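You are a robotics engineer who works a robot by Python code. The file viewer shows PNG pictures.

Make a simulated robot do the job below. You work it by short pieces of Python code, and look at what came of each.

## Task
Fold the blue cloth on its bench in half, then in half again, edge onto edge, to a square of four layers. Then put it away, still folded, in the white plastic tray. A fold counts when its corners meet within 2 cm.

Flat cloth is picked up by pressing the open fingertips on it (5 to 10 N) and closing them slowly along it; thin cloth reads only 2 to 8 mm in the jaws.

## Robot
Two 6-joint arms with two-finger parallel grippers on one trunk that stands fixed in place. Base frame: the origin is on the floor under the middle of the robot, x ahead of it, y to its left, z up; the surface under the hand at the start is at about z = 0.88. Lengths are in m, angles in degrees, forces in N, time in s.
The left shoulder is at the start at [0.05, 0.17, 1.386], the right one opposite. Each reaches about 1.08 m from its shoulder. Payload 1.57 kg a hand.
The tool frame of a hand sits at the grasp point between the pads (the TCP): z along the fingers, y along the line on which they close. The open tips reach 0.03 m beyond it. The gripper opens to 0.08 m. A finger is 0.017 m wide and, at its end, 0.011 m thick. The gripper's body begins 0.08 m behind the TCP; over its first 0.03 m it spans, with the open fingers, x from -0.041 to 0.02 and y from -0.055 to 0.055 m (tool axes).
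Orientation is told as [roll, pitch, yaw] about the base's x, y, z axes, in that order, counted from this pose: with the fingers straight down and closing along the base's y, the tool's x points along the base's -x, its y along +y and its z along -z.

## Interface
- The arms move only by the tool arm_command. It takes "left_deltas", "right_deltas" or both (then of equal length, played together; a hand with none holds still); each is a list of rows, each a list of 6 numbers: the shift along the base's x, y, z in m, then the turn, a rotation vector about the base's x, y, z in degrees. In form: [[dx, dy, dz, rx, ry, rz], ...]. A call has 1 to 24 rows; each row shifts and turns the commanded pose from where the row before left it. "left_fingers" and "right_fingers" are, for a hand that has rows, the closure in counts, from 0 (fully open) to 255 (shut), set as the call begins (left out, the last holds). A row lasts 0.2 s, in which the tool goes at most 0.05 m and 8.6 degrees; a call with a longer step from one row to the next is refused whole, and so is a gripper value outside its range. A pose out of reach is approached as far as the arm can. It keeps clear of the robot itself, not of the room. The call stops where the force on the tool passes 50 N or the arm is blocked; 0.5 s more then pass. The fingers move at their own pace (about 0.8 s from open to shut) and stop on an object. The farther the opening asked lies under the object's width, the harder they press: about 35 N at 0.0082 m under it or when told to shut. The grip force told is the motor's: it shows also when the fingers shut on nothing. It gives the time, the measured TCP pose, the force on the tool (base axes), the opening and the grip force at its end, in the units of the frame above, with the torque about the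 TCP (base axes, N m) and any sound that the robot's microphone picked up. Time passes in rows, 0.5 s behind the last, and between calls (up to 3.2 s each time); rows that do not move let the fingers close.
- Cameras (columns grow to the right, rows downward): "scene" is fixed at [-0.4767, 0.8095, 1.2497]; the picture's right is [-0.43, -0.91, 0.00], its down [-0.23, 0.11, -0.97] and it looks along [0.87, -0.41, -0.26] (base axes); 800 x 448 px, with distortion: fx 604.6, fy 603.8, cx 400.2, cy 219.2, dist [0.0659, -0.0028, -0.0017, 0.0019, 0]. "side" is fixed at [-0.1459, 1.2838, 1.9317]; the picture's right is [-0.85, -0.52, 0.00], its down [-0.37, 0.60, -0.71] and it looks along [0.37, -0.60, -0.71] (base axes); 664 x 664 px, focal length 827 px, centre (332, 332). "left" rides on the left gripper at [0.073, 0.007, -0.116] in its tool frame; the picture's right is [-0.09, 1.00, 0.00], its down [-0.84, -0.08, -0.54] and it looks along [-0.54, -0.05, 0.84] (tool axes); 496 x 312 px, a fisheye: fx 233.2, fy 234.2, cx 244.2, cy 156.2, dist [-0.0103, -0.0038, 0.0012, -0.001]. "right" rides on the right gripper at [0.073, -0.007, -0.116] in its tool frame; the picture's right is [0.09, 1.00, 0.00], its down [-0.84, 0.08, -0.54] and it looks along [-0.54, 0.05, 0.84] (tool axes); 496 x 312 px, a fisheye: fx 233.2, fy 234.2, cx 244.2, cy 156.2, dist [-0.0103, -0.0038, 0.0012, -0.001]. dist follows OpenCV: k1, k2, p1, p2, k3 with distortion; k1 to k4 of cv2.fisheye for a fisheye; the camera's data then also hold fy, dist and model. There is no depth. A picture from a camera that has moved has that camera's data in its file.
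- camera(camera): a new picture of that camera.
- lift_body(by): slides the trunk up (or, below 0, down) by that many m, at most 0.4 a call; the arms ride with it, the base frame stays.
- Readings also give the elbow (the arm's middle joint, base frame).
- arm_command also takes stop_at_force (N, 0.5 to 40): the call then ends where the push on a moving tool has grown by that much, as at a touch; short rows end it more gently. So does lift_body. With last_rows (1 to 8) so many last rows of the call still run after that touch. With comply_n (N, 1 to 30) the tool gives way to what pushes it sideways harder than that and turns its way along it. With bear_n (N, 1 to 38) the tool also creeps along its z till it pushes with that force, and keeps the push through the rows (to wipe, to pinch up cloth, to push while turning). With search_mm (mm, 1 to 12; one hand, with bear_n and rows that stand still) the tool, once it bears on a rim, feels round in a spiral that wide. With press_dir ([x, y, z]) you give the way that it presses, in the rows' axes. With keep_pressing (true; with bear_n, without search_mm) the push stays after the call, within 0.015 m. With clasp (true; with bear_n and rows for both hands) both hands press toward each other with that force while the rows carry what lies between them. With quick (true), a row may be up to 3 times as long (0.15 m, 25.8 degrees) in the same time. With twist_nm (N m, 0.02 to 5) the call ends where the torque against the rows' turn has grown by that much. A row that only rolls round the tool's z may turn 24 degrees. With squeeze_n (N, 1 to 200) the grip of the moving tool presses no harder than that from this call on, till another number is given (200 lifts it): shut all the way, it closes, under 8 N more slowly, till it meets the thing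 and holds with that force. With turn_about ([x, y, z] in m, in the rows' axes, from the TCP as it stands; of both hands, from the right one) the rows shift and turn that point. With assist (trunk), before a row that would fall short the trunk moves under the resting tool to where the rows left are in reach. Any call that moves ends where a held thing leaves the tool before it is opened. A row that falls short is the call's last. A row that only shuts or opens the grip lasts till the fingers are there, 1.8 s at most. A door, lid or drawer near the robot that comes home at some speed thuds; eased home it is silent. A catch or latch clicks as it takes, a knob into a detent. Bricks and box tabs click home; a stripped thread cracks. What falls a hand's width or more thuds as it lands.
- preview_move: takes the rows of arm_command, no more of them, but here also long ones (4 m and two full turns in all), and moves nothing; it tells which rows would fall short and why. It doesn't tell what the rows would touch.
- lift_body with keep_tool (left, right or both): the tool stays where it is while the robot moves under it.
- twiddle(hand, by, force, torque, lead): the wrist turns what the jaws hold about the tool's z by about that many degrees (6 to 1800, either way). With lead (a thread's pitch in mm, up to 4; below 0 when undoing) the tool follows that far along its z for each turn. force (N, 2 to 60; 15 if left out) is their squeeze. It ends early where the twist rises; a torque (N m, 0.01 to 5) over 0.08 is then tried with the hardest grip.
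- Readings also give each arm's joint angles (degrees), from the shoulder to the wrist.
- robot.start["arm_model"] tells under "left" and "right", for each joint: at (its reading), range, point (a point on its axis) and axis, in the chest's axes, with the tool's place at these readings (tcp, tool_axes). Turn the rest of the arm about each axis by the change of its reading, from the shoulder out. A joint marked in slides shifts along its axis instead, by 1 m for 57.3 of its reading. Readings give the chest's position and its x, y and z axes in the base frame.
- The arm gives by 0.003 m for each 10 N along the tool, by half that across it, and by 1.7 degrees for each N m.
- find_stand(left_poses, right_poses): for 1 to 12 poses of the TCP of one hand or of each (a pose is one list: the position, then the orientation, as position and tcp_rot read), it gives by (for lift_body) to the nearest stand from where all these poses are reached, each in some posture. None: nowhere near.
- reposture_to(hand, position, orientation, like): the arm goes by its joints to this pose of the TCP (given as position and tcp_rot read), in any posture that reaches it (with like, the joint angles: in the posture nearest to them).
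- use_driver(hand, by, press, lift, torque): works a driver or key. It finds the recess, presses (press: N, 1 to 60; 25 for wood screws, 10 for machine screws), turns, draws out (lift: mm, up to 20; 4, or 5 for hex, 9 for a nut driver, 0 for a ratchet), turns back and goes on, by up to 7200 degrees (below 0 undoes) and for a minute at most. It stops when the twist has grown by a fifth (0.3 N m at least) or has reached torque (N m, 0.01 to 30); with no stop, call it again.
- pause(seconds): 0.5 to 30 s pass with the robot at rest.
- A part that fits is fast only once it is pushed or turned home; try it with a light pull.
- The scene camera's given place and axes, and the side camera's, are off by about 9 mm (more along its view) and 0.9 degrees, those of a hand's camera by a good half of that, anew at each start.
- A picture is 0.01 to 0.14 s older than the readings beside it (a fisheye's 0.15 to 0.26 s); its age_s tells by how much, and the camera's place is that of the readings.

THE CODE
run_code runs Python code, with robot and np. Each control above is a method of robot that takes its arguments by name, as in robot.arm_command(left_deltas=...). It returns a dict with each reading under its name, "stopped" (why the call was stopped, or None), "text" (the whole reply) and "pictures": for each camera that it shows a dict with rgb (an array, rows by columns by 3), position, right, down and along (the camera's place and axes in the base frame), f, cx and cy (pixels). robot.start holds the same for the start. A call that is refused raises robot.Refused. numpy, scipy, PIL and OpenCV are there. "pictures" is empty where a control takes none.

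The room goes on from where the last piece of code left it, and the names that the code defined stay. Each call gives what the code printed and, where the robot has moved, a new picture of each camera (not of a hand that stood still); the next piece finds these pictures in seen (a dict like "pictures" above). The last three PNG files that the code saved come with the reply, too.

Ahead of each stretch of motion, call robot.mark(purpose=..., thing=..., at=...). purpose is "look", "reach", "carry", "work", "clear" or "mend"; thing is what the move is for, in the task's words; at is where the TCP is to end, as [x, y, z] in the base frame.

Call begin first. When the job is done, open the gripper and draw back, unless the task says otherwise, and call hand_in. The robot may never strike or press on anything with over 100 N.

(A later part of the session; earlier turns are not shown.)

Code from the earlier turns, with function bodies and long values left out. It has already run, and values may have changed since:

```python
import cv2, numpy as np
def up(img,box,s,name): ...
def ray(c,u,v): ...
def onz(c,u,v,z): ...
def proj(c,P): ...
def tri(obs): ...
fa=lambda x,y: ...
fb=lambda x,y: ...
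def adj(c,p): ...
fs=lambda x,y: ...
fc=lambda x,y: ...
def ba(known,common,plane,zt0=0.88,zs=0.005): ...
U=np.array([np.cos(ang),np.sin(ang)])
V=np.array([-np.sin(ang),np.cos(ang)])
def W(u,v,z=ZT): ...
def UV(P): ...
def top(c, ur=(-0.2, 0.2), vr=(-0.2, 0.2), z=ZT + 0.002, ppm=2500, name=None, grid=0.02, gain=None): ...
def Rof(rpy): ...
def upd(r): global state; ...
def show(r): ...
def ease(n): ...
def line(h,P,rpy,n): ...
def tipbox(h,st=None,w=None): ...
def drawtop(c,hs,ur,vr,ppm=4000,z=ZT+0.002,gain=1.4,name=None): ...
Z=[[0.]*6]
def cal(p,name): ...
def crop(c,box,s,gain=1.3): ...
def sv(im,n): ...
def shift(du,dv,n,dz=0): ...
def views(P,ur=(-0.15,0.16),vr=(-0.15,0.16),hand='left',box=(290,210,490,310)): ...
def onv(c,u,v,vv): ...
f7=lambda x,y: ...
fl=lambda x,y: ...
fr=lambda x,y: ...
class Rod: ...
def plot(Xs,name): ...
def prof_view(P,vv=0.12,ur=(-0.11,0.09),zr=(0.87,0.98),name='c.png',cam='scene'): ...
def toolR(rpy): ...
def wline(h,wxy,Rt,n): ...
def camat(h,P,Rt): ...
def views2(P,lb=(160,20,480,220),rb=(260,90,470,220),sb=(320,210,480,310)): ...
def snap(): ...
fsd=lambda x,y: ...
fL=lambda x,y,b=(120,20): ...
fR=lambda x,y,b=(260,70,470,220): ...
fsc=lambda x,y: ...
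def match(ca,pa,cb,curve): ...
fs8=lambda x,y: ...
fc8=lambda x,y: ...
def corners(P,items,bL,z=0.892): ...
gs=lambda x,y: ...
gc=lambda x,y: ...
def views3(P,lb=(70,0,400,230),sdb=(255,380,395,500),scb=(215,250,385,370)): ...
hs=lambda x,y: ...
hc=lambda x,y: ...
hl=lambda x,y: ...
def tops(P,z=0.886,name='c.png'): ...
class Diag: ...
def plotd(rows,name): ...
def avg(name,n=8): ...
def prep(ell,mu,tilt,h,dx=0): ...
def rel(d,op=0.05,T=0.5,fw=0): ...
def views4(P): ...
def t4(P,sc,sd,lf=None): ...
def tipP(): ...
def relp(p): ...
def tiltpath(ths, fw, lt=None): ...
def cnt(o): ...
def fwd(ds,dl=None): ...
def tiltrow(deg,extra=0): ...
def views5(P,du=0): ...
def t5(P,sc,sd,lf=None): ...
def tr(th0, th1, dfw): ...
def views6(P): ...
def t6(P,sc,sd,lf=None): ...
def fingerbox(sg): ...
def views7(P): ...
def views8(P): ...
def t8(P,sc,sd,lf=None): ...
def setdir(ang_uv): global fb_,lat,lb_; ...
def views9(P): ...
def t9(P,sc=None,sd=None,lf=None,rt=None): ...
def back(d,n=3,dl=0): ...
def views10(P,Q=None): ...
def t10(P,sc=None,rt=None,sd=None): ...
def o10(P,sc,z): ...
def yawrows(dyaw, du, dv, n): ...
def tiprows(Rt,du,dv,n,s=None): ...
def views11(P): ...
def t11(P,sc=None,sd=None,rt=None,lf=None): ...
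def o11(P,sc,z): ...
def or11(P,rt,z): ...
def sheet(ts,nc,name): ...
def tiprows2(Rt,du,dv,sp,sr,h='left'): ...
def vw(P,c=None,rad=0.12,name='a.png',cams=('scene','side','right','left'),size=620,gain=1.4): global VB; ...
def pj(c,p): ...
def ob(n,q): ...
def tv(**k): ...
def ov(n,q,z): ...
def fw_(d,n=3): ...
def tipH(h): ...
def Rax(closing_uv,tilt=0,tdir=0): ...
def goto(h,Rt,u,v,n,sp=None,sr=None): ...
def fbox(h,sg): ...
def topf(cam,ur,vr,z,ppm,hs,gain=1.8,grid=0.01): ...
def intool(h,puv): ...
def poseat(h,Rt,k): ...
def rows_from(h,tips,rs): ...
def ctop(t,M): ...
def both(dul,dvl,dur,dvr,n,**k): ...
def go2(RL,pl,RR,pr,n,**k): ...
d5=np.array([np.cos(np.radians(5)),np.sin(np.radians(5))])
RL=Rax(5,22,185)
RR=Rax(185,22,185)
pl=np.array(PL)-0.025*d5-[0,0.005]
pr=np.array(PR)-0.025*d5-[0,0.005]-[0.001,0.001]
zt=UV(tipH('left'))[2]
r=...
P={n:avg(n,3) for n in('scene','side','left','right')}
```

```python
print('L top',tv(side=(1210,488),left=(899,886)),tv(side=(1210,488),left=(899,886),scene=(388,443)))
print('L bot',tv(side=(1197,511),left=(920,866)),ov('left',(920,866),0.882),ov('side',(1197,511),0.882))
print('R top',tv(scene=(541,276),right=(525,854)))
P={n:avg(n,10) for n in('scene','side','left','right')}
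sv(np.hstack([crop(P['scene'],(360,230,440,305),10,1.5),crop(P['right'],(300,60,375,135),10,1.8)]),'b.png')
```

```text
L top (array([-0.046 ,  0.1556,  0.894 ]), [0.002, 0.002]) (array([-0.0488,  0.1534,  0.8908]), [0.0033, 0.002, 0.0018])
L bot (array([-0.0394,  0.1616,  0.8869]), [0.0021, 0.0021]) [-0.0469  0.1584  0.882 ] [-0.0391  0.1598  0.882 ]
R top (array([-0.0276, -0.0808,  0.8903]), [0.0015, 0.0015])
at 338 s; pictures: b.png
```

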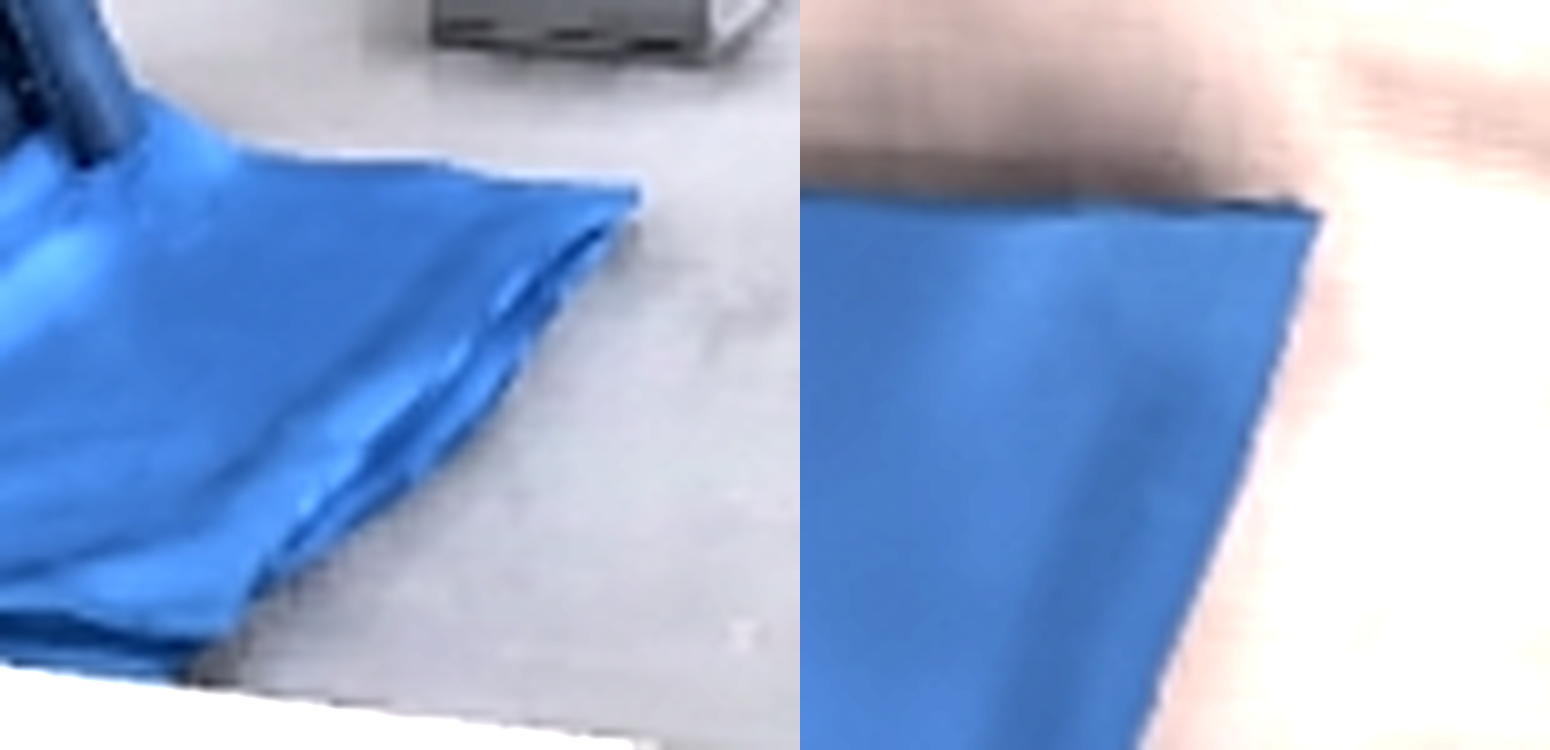

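```python
robot.mark(purpose="clear",thing="blue cloth",at=[float(x) for x in W(0.085,0.129,0.96)])
ld=Z*1+shift(*(0.018*d5),3);
r=upd(robot.arm_command(left_deltas=ld,right_deltas=ld,left_fingers=cnt(0.028),right_fingers=cnt(0.028)))
show(r)
r=upd(robot.lift_body(by=0.04))
show(r);print(UV(tipH('left')),UV(tipH('right')))
P={n:avg(n,3) for n in('scene','side','left','right')}
vw(P,W(0.01,0.06,0.89),0.16,size=700)
sv(np.hstack([topf(P['left'],(-0.12,0.14),(-0.12,0.22),0.886,2400,[],gain=1.5,grid=0.02),topf(P['right'],(-0.12,0.14),(-0.12,0.22),0.886,2400,[],gain=1.5,grid=0.02)]),'b.png')
```

```text
stopped: None t 340.0 chest z 1.1309
left uvz [0.0879 0.1299 0.9256] rot [-21.7, 0.3, -43.6] F [-0.9, -0.2, 0.1] T [0.04, -0.02, -0.01] open 0.0277 gf 0.1 q [41.1, 0.0, 6.4, 6.6, 1.8, -111.6, -84.3]
right uvz [ 0.1013 -0.0329  0.9259] rot [22.4, 0.1, 136.4] F [0.3, 0.8, -0.5] T [-0.01, 0.01, 0.04] open 0.0285 gf 0.0 q [-47.4, 0.0, 13.5, 13.5, 0.3, -112.2, -89.0]
stopped: None t 341.1 chest z 1.1707
left uvz [0.0875 0.1296 0.9643] rot [-21.8, 0.2, -43.6] F [-0.7, -0.1, 0.6] T [0.02, -0.02, 0.02] open 0.0277 gf 0.1 q [41.2, 0.0, 6.4, 6.6, 1.8, -111.6, -84.3]
right uvz [ 0.1012 -0.0331  0.9654] rot [22.4, 0.1, 136.4] F [-0.4, -0.2, 0.2] T [0.0, -0.03, 0.0] open 0.0285 gf 0.0 q [-47.4, 0.0, 13.5, 13.5, 0.3, -112.2, -89.1]
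[0.0764 0.1288 0.9364] [ 0.0898 -0.0341  0.9377]
at 341 s; pictures: scene, right, left, side, a.png, b.png
```

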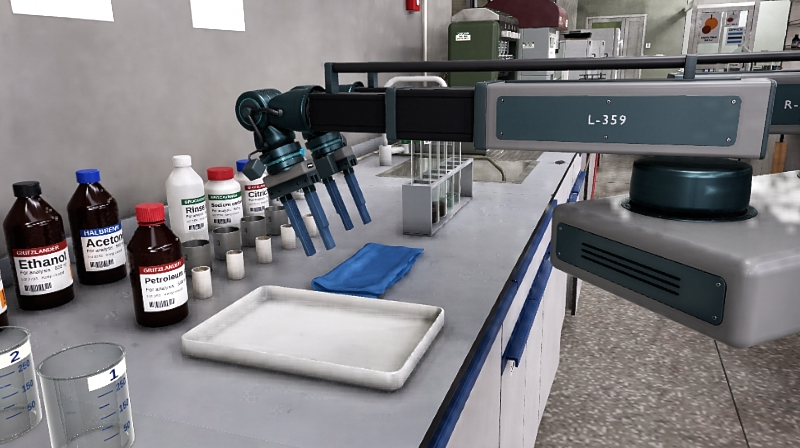

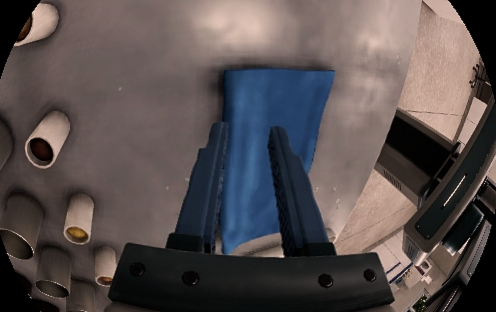

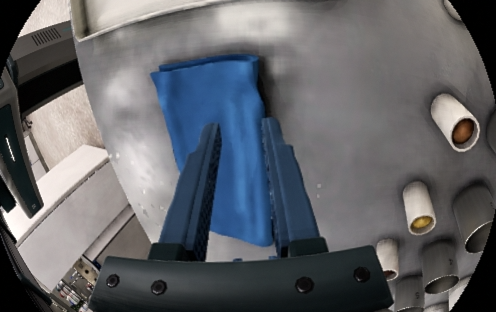

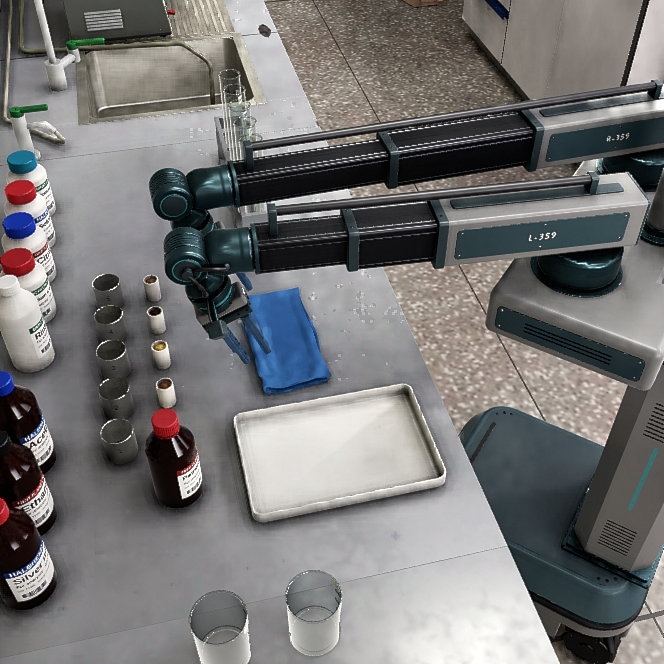

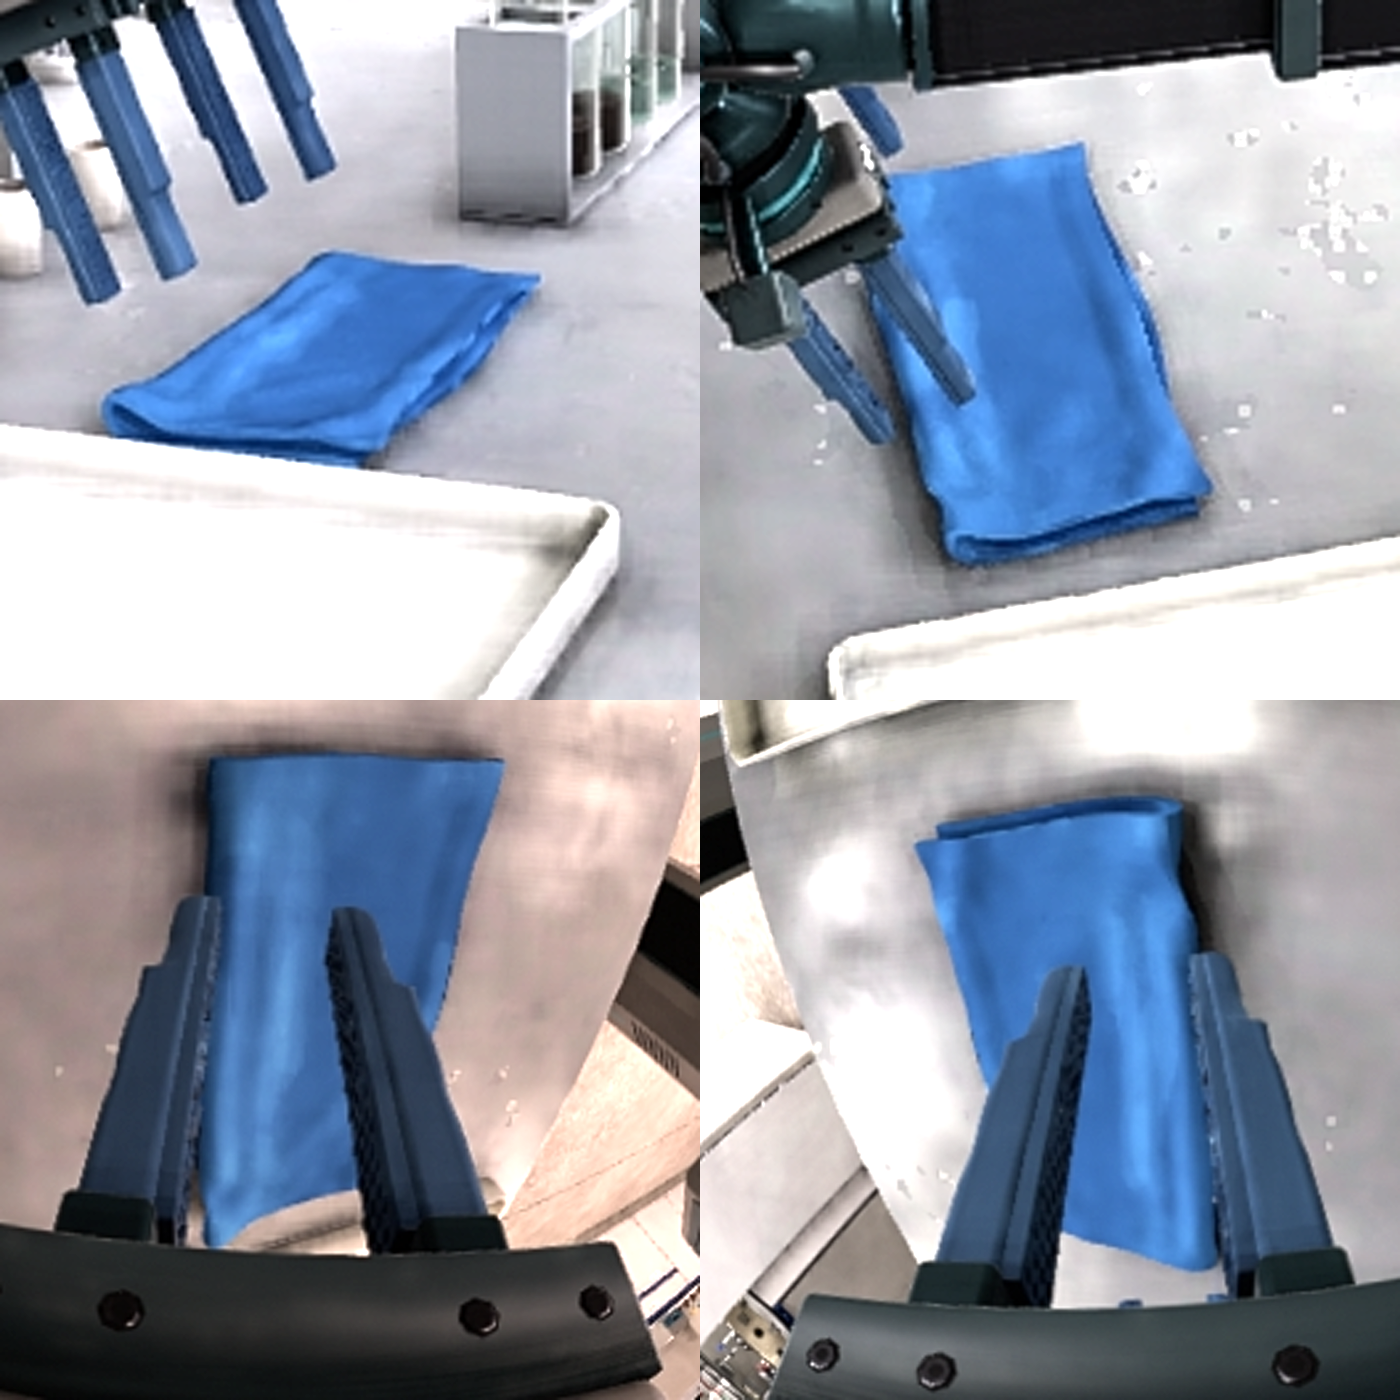

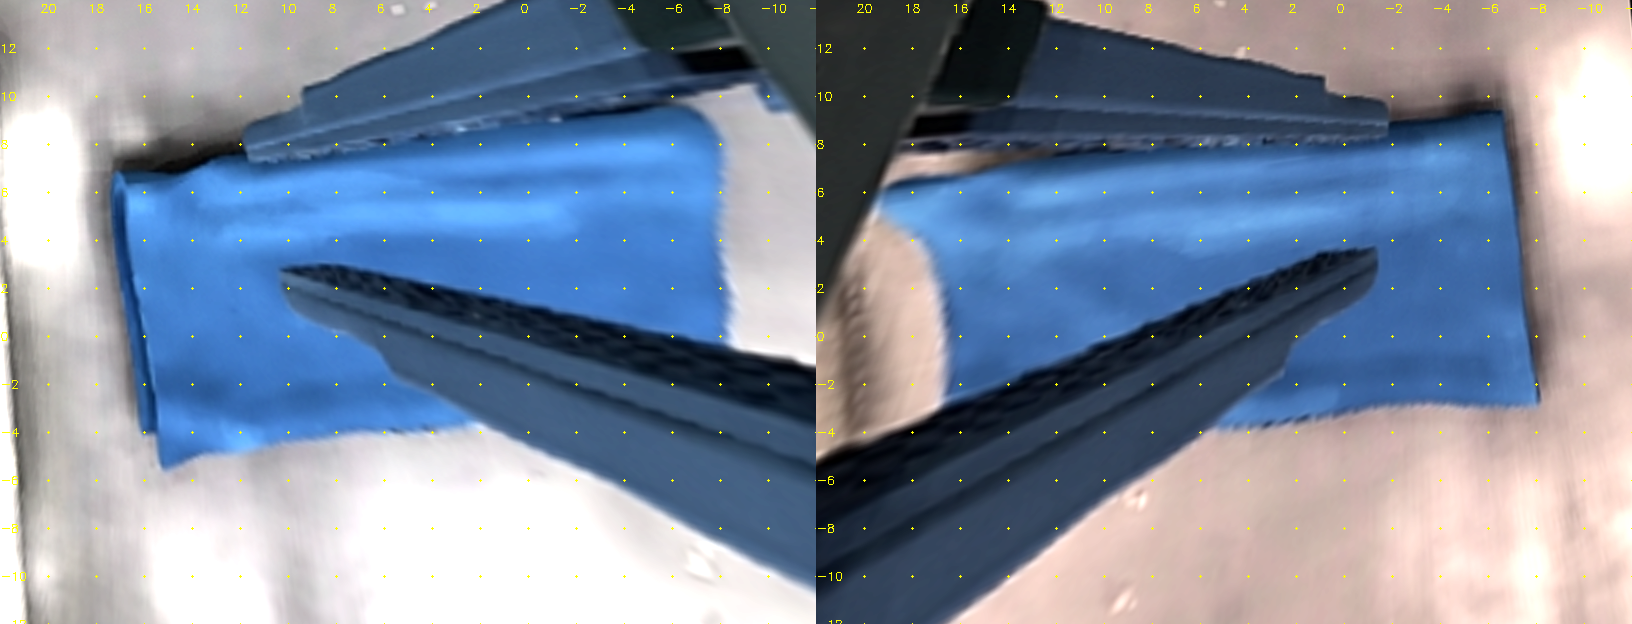

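```python
n=16;t=np.linspace(0,1,n+1)
sm=lambda x:(lambda y:y*y*(3-2*y))(np.clip(x,0,1))
PC=(0.023,0.041)
ld,Tl=goto('left',Rax(94),*PC,n,sp=sm((t-0.25)/0.75),sr=ease(n))
t0=UV(tipH('right'))
uu=t0[0]+(-0.27-t0[0])*sm(t/0.8);vv=t0[1]+(-0.13-t0[1])*sm((t-0.35)/0.55)
rd=[[float(x) for x in [*(a*U+b*V),0,0,0,0]] for a,b in zip(np.diff(uu),np.diff(vv))]
print(np.round(np.c_[Tl,uu,vv],3))
pv=robot.preview_move(left_deltas=ld,right_deltas=rd)['text'];print(pv)
assert 'every row' in pv
robot.mark(purpose="reach",thing="blue cloth",at=[float(x) for x in W(*PC,0.916)])
r=upd(robot.arm_command(left_deltas=ld,right_deltas=rd,left_fingers=cnt(0.055)))
show(r);print(UV(tipH('left')),UV(tipH('right')))
P={n:avg(n,6) for n in('scene','side','left','right')}
sv(np.hstack([topf(P['left'],(-0.1,0.14),(-0.12,0.2),0.886,2800,['left'],gain=1.5,grid=0.01),topf(cal(P,'side'),(-0.1,0.14),(-0.12,0.2),0.886,2800,['left'],gain=1.3,grid=0.01)]),'b.png')
```

```text
[[ 0.076  0.129  0.936  0.09  -0.034]
 [ 0.076  0.129  0.935  0.084 -0.034]
 [ 0.076  0.129  0.934  0.066 -0.034]
 [ 0.076  0.129  0.933  0.04  -0.034]
 [ 0.076  0.129  0.931  0.006 -0.034]
 [ 0.075  0.127  0.929 -0.032 -0.034]
 [ 0.072  0.122  0.927 -0.073 -0.035]
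 [ 0.068  0.115  0.926 -0.115 -0.041]
 [ 0.063  0.106  0.924 -0.156 -0.052]
 [ 0.056  0.096  0.922 -0.194 -0.066]
 [ 0.05   0.085  0.921 -0.226 -0.082]
 [ 0.043  0.074  0.92  -0.251 -0.098]
 [ 0.037  0.064  0.919 -0.266 -0.112]
 [ 0.031  0.055  0.919 -0.27  -0.123]
 [ 0.027  0.048  0.919 -0.27  -0.129]
 [ 0.024  0.043  0.919 -0.27  -0.13 ]
 [ 0.023  0.041  0.919 -0.27  -0.13 ]]
every row is in reach
stopped: None t 345.1 chest z 1.1694
left uvz [0.0227 0.0405 0.9493] rot [0.0, 0.2, 45.0] F [-0.1, -0.3, 0.6] T [-0.01, 0.03, -0.03] open 0.0546 gf 0.1 q [29.9, 0.0, 2.6, 2.7, 0.0, -90.1, 15.1]
right uvz [-0.2592 -0.1284  0.9663] rot [22.1, 0.1, 136.5] F [0.0, 0.0, -1.1] T [0.01, 0.02, 0.0] open 0.0285 gf 0.0 q [-41.0, 0.0, 3.1, 3.1, -2.3, -111.9, -96.0]
[0.0226 0.0405 0.9193] [-0.2704 -0.1294  0.9385]
at 345 s; pictures: scene, right, left, side, b.png
```

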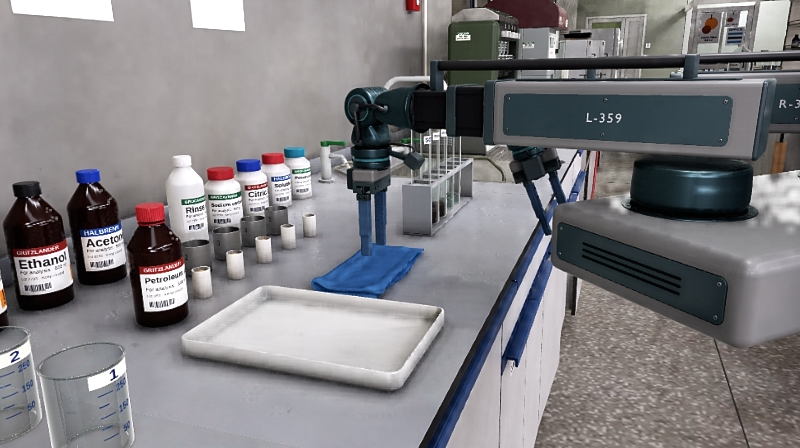

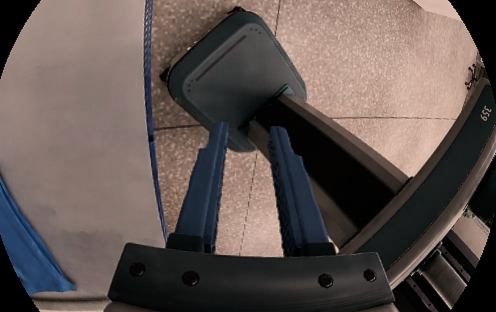

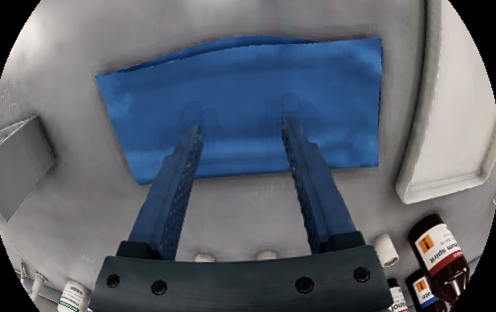

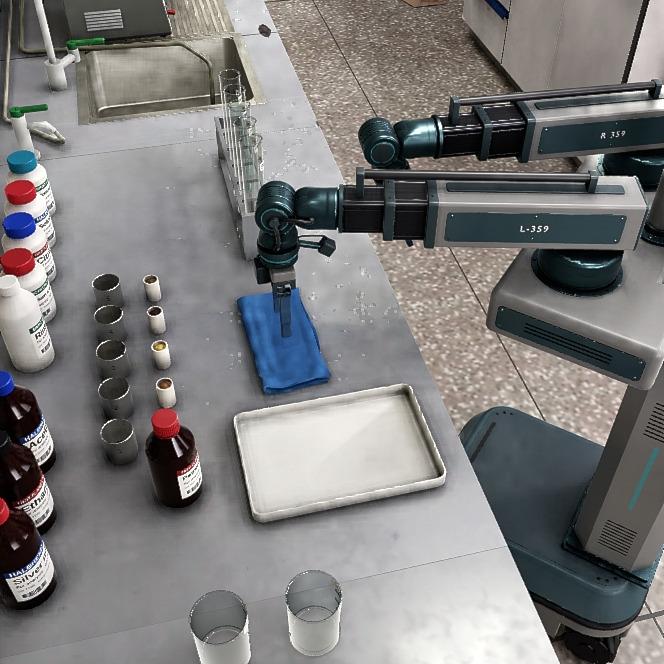

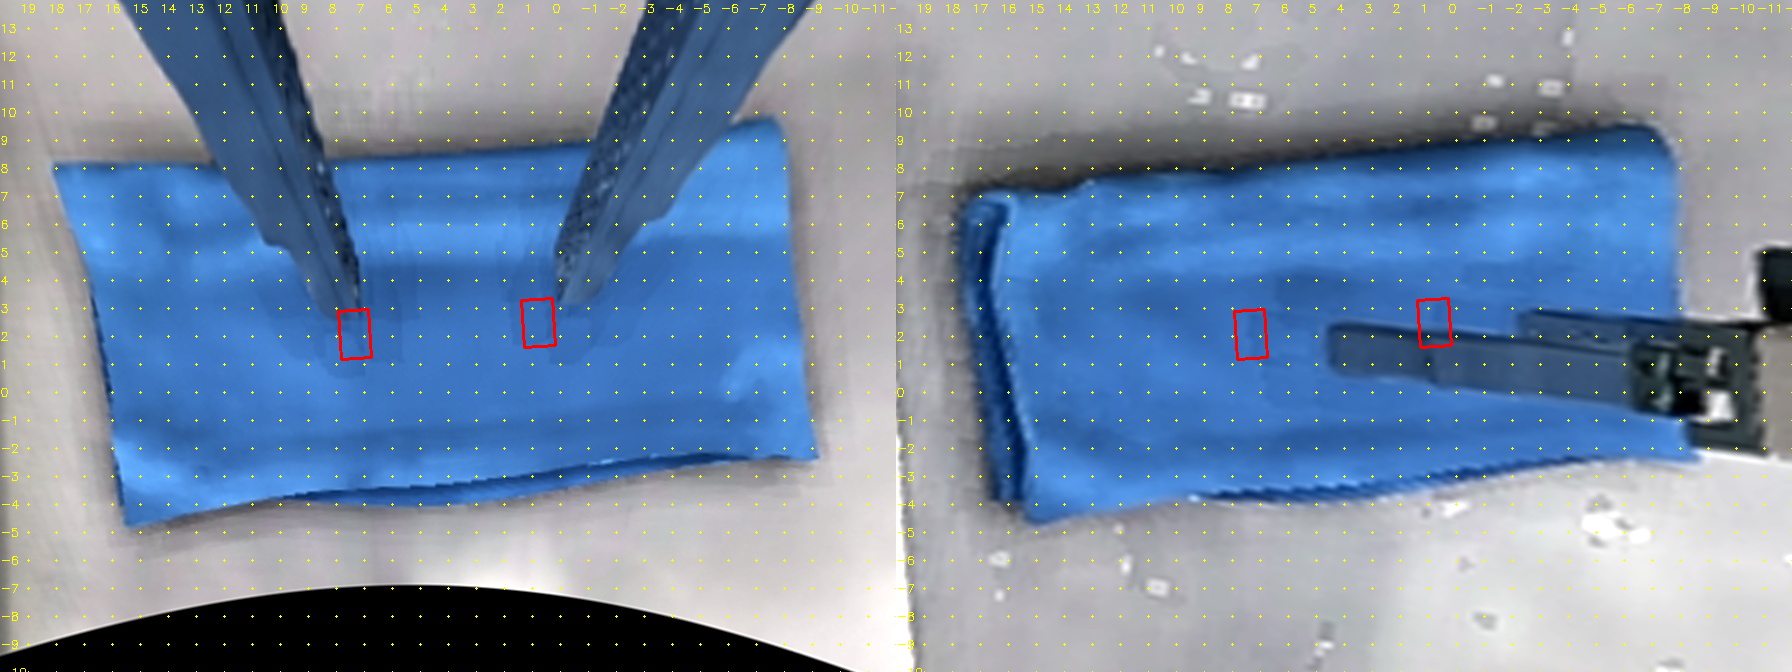

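```python
r=upd(robot.lift_body(by=-0.04,stop_at_force=6))
show(r);print(UV(tipH('left')))
F=np.array(r['left_contact_force']);T=np.array(r['left_wrist_torque'])
lev=np.array([-T[1],T[0]])/F[2];print('lever uv',lev@U,lev@V)
```

```text
stopped: the force on the tool changed by as much as was asked; the commanded pose is now the measured one t 347.9 chest z 1.1373
left uvz [0.0229 0.0408 0.9174] rot [0.0, 0.1, 45.0] F [0.5, 0.5, 7.7] T [0.03, 0.0, 0.0] open 0.0546 gf 0.0 q [29.9, 0.0, 2.5, 2.7, 0.0, -90.0, 15.1]
right uvz [-0.2582 -0.1287  0.9318] rot [22.1, 0.1, 136.5] F [0.4, 0.8, -0.1] T [0.03, -0.01, 0.02] open 0.0285 gf 0.1 q [-41.0, 0.0, 3.1, 3.1, -2.3, -112.0, -96.0]
[0.0228 0.0408 0.8874]
lever uv 0.0025765397350272145 0.0029225106608978943
at 348 s; pictures: scene, right, left, side
```

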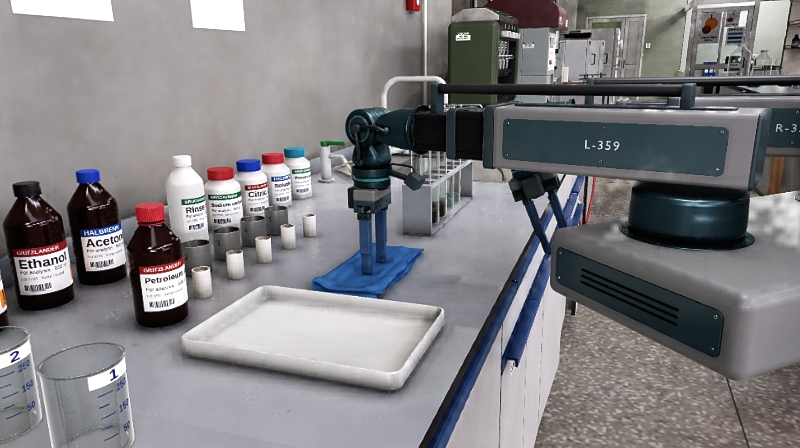

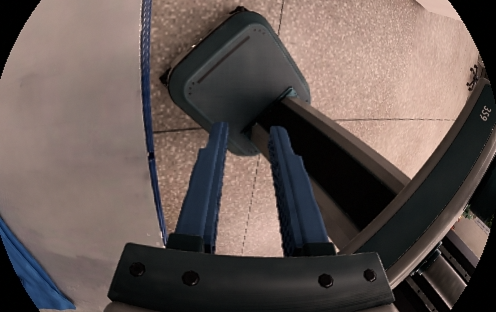

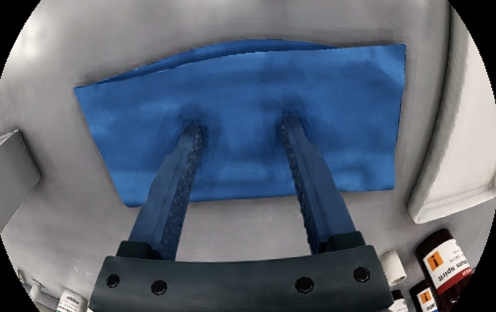

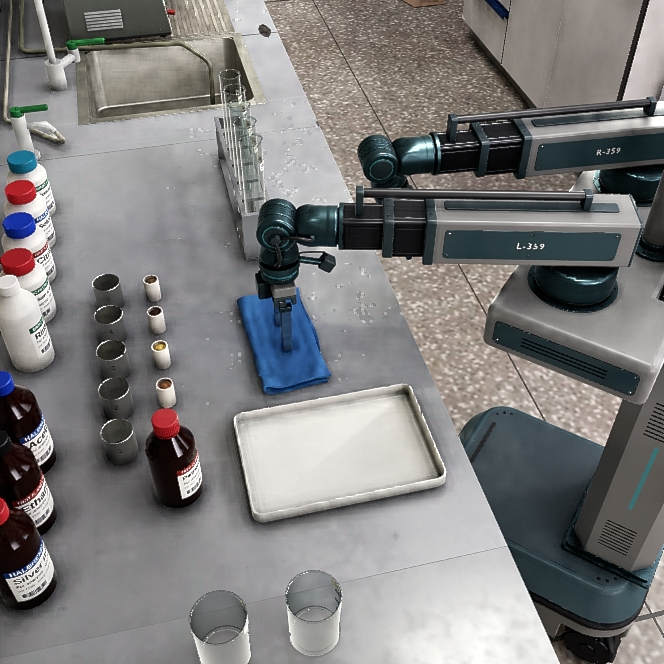

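```python
robot.mark(purpose="work",thing="blue cloth",at=[float(x) for x in W(*PC,0.917)])
r=upd(robot.arm_command(left_deltas=Z*6,left_fingers=255,squeeze_n=7))
show(r)
P={n:avg(n,6) for n in('scene','side','left')}
sv(np.hstack([topf(P['left'],(-0.1,0.14),(-0.12,0.2),0.886,2800,['left'],gain=1.5,grid=0.01),topf(cal(P,'side'),(-0.1,0.14),(-0.12,0.2),0.886,2800,['left'],gain=1.3,grid=0.01)]),'b.png')
sv(np.hstack([crop(P['scene'],(300,220,440,310),6,1.5),crop(P['left'],(100,20,380,200),3,1.8)]),'a.png')
```

```text
stopped: None t 352.9 chest z 1.1374
left uvz [0.0229 0.0406 0.9177] rot [-0.1, 0.3, 45.3] F [-1.2, 0.4, 7.3] T [-0.06, 0.03, 0.04] open 0.0161 gf 4.5 q [30.0, 0.0, 2.6, 2.8, 0.2, -90.3, 15.1]
right uvz [-0.2586 -0.1288  0.932 ] rot [22.1, 0.1, 136.5] F [0.4, -0.4, 0.0] T [-0.01, -0.02, -0.02] open 0.0285 gf 0.1 q [-41.0, 0.0, 3.1, 3.1, -2.3, -112.0, -96.0]
at 353 s; pictures: scene, left, side, b.png, a.png
```

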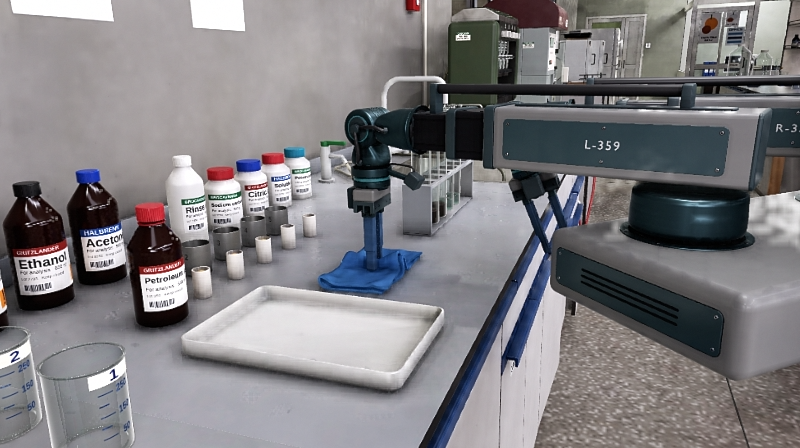

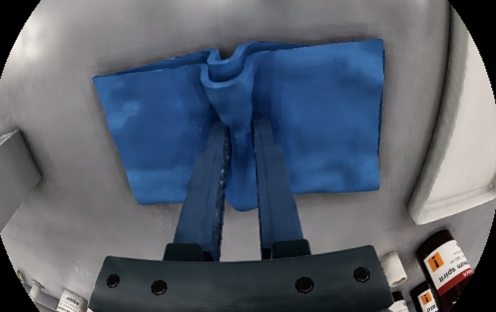

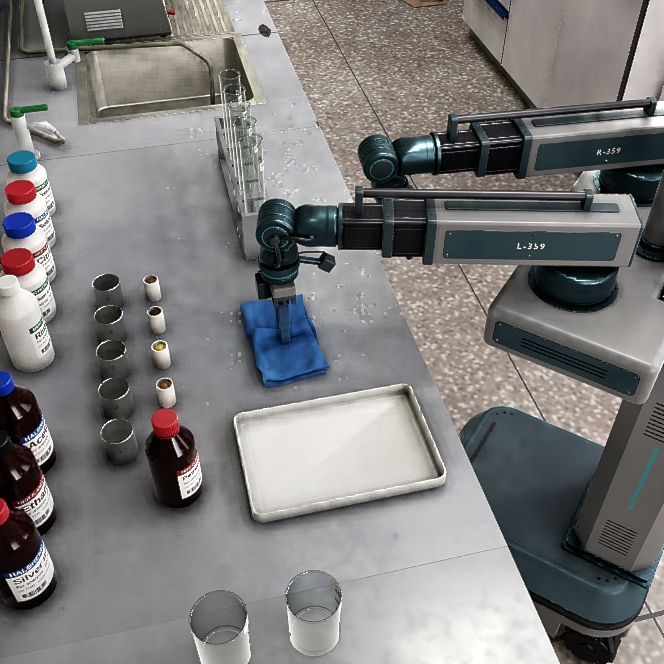

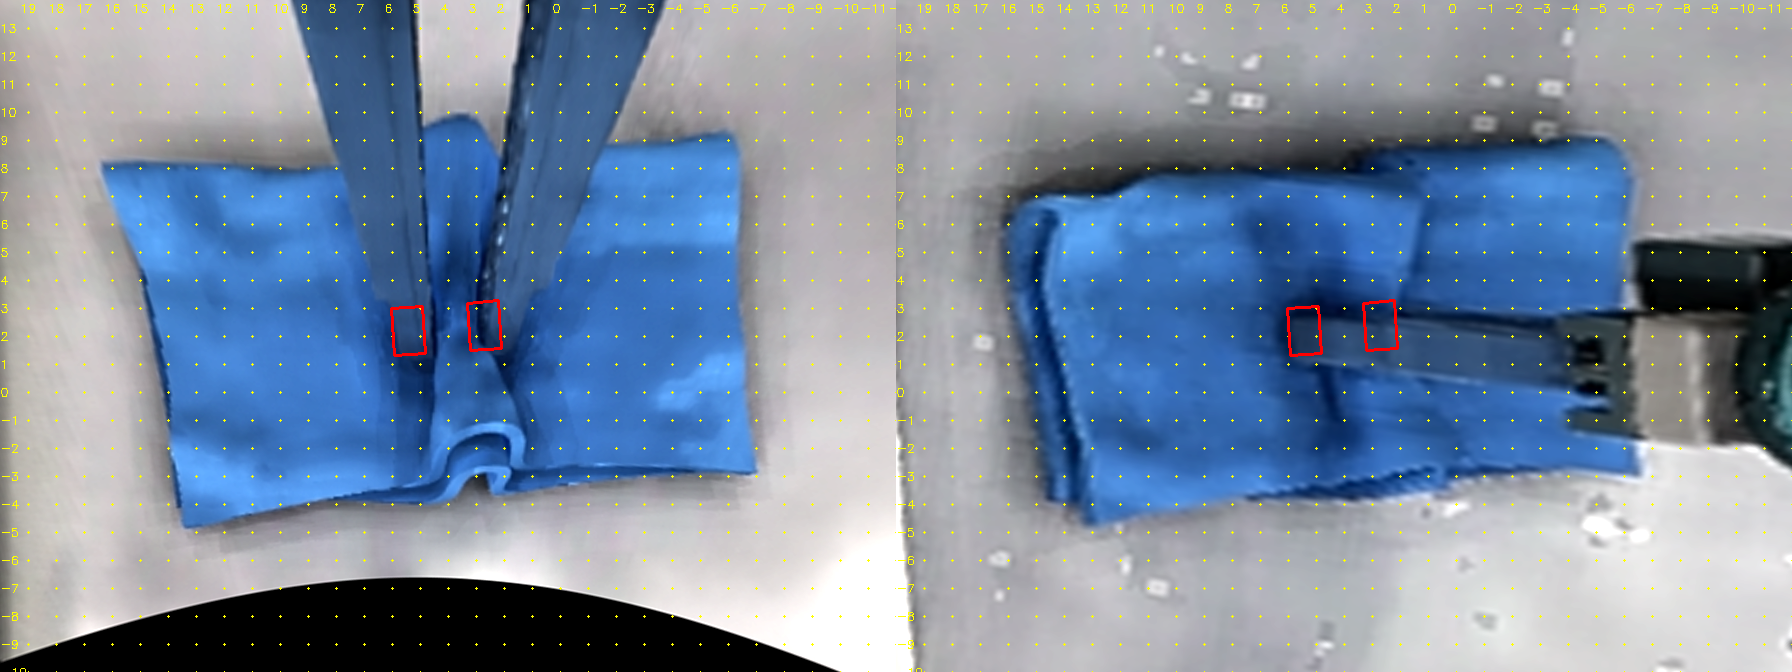

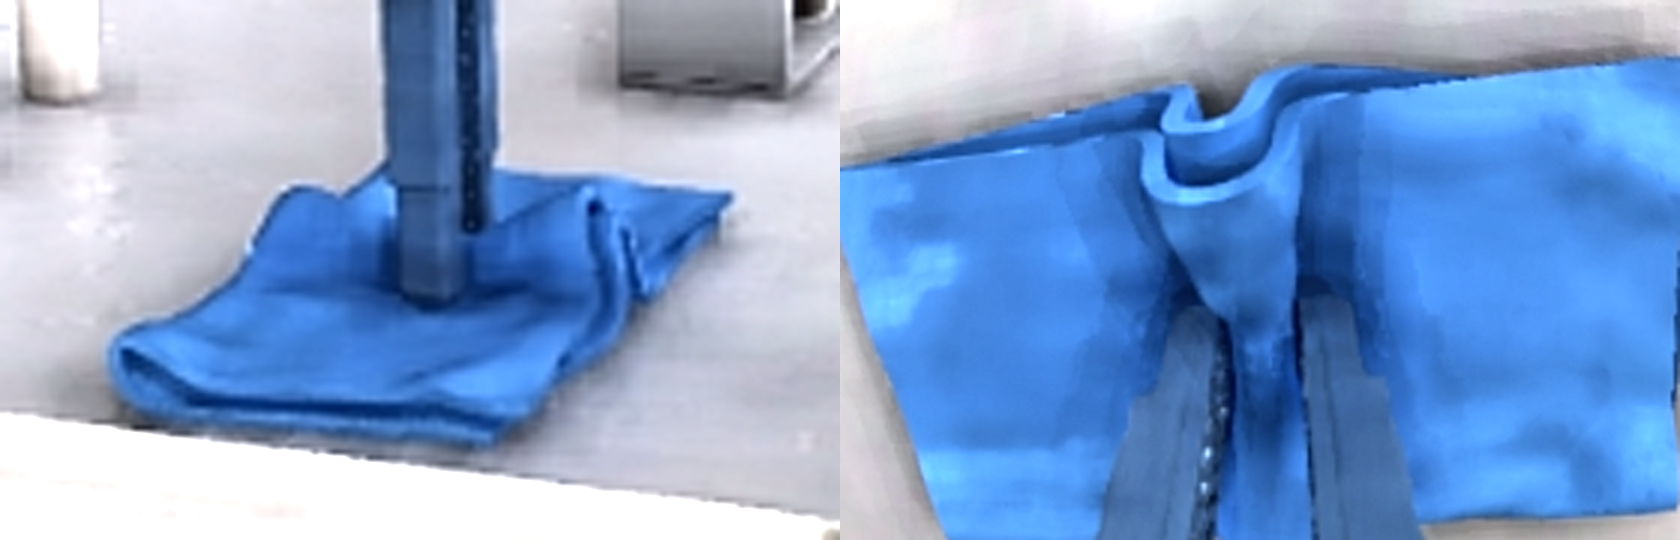

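```python
r=upd(robot.arm_command(left_deltas=Z*2,left_fingers=255,squeeze_n=25))
show(r)
robot.mark(purpose="work",thing="blue cloth",at=[float(x) for x in W(*PC,1.025)])
r=upd(robot.lift_body(by=0.05))
show(r)
P={n:avg(n,4) for n in('scene','side','left')}
sv(np.hstack([crop(P['scene'],(300,200,440,310),6,1.5),crop(P['left'],(100,0,380,220),3,1.8)]),'a.png')
```

```text
stopped: None t 353.9 chest z 1.1374
left uvz [0.0227 0.0407 0.9179] rot [-0.2, 0.3, 45.1] F [0.2, -1.5, 11.1] T [-0.06, -0.01, 0.01] open 0.0093 gf 21.2 q [30.1, 0.0, 2.6, 2.7, 0.3, -90.2, 15.0]
right uvz [-0.2588 -0.1289  0.9321] rot [22.1, 0.1, 136.5] F [0.1, -0.2, -0.2] T [0.02, 0.0, 0.01] open 0.0285 gf 0.1 q [-41.0, 0.0, 3.1, 3.1, -2.3, -112.0, -96.0]
stopped: None t 355.1 chest z 1.1867
left uvz [0.0236 0.042  0.965 ] rot [-0.2, 0.2, 45.1] F [-0.1, -0.1, -0.3] T [0.03, 0.04, 0.03] open 0.0084 gf 23.9 q [30.1, 0.0, 2.5, 2.7, 0.2, -90.0, 15.0]
right uvz [-0.2591 -0.1278  0.9824] rot [22.1, 0.1, 136.5] F [-1.2, 0.3, -0.5] T [-0.02, -0.01, -0.03] open 0.0285 gf 0.1 q [-41.1, 0.0, 3.1, 3.1, -2.3, -111.9, -95.9]
at 355 s; pictures: scene, right, left, side, a.png
```

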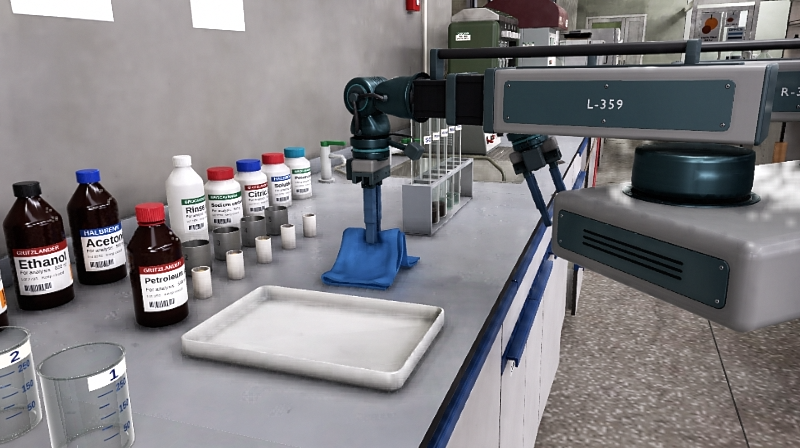

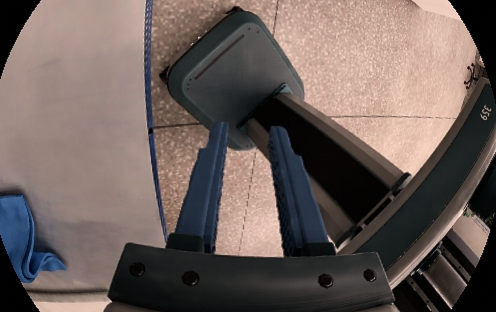

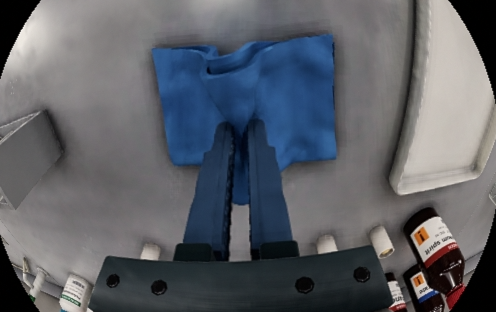

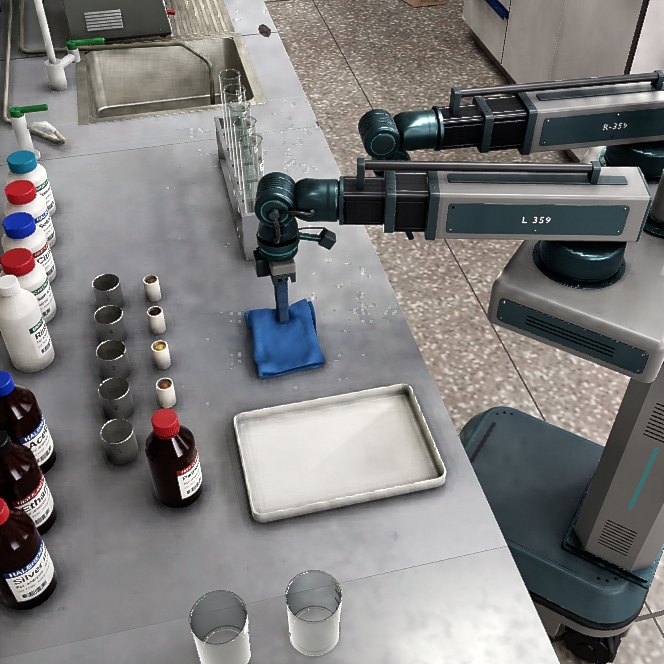

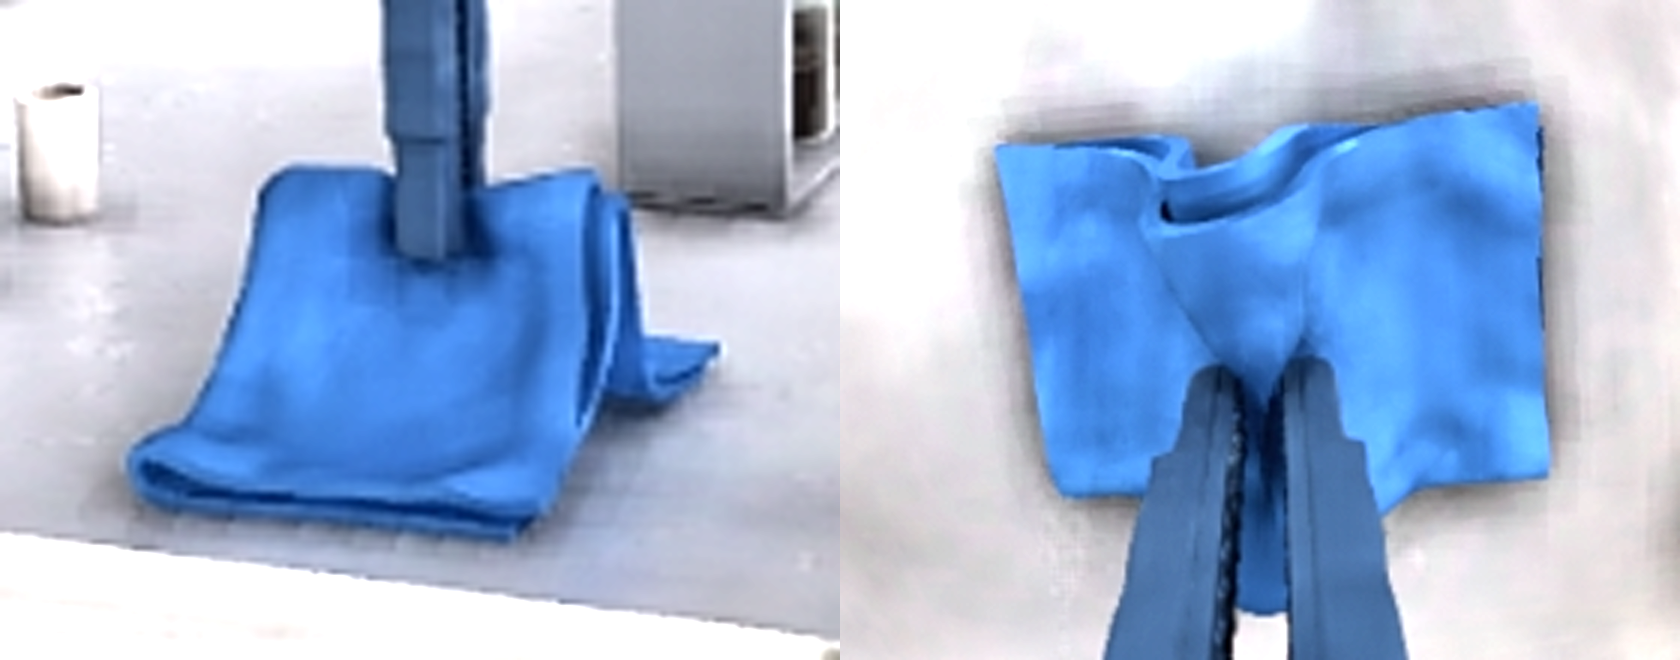

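```python
r=upd(robot.lift_body(by=0.062))
show(r);print(UV(tipH('left')))
P={n:avg(n,3) for n in('scene','side','left','right')}
vw(P,W(0.02,0.04,0.94),0.12,size=700)
```

```text
stopped: None t 356.4 chest z 1.2485
left uvz [0.0237 0.0414 1.0274] rot [-0.2, 0.2, 45.1] F [0.0, -0.2, -0.6] T [-0.03, 0.03, 0.01] open 0.0084 gf 23.5 q [30.1, 0.0, 2.5, 2.7, 0.2, -90.0, 15.1]
right uvz [-0.258  -0.1273  1.0438] rot [22.1, 0.1, 136.5] F [0.1, 0.9, 0.2] T [-0.01, -0.02, 0.04] open 0.0285 gf 0.0 q [-41.0, 0.0, 3.1, 3.1, -2.3, -111.9, -95.9]
[0.0236 0.0413 0.9974]
at 357 s; pictures: scene, right, left, side, a.png
```

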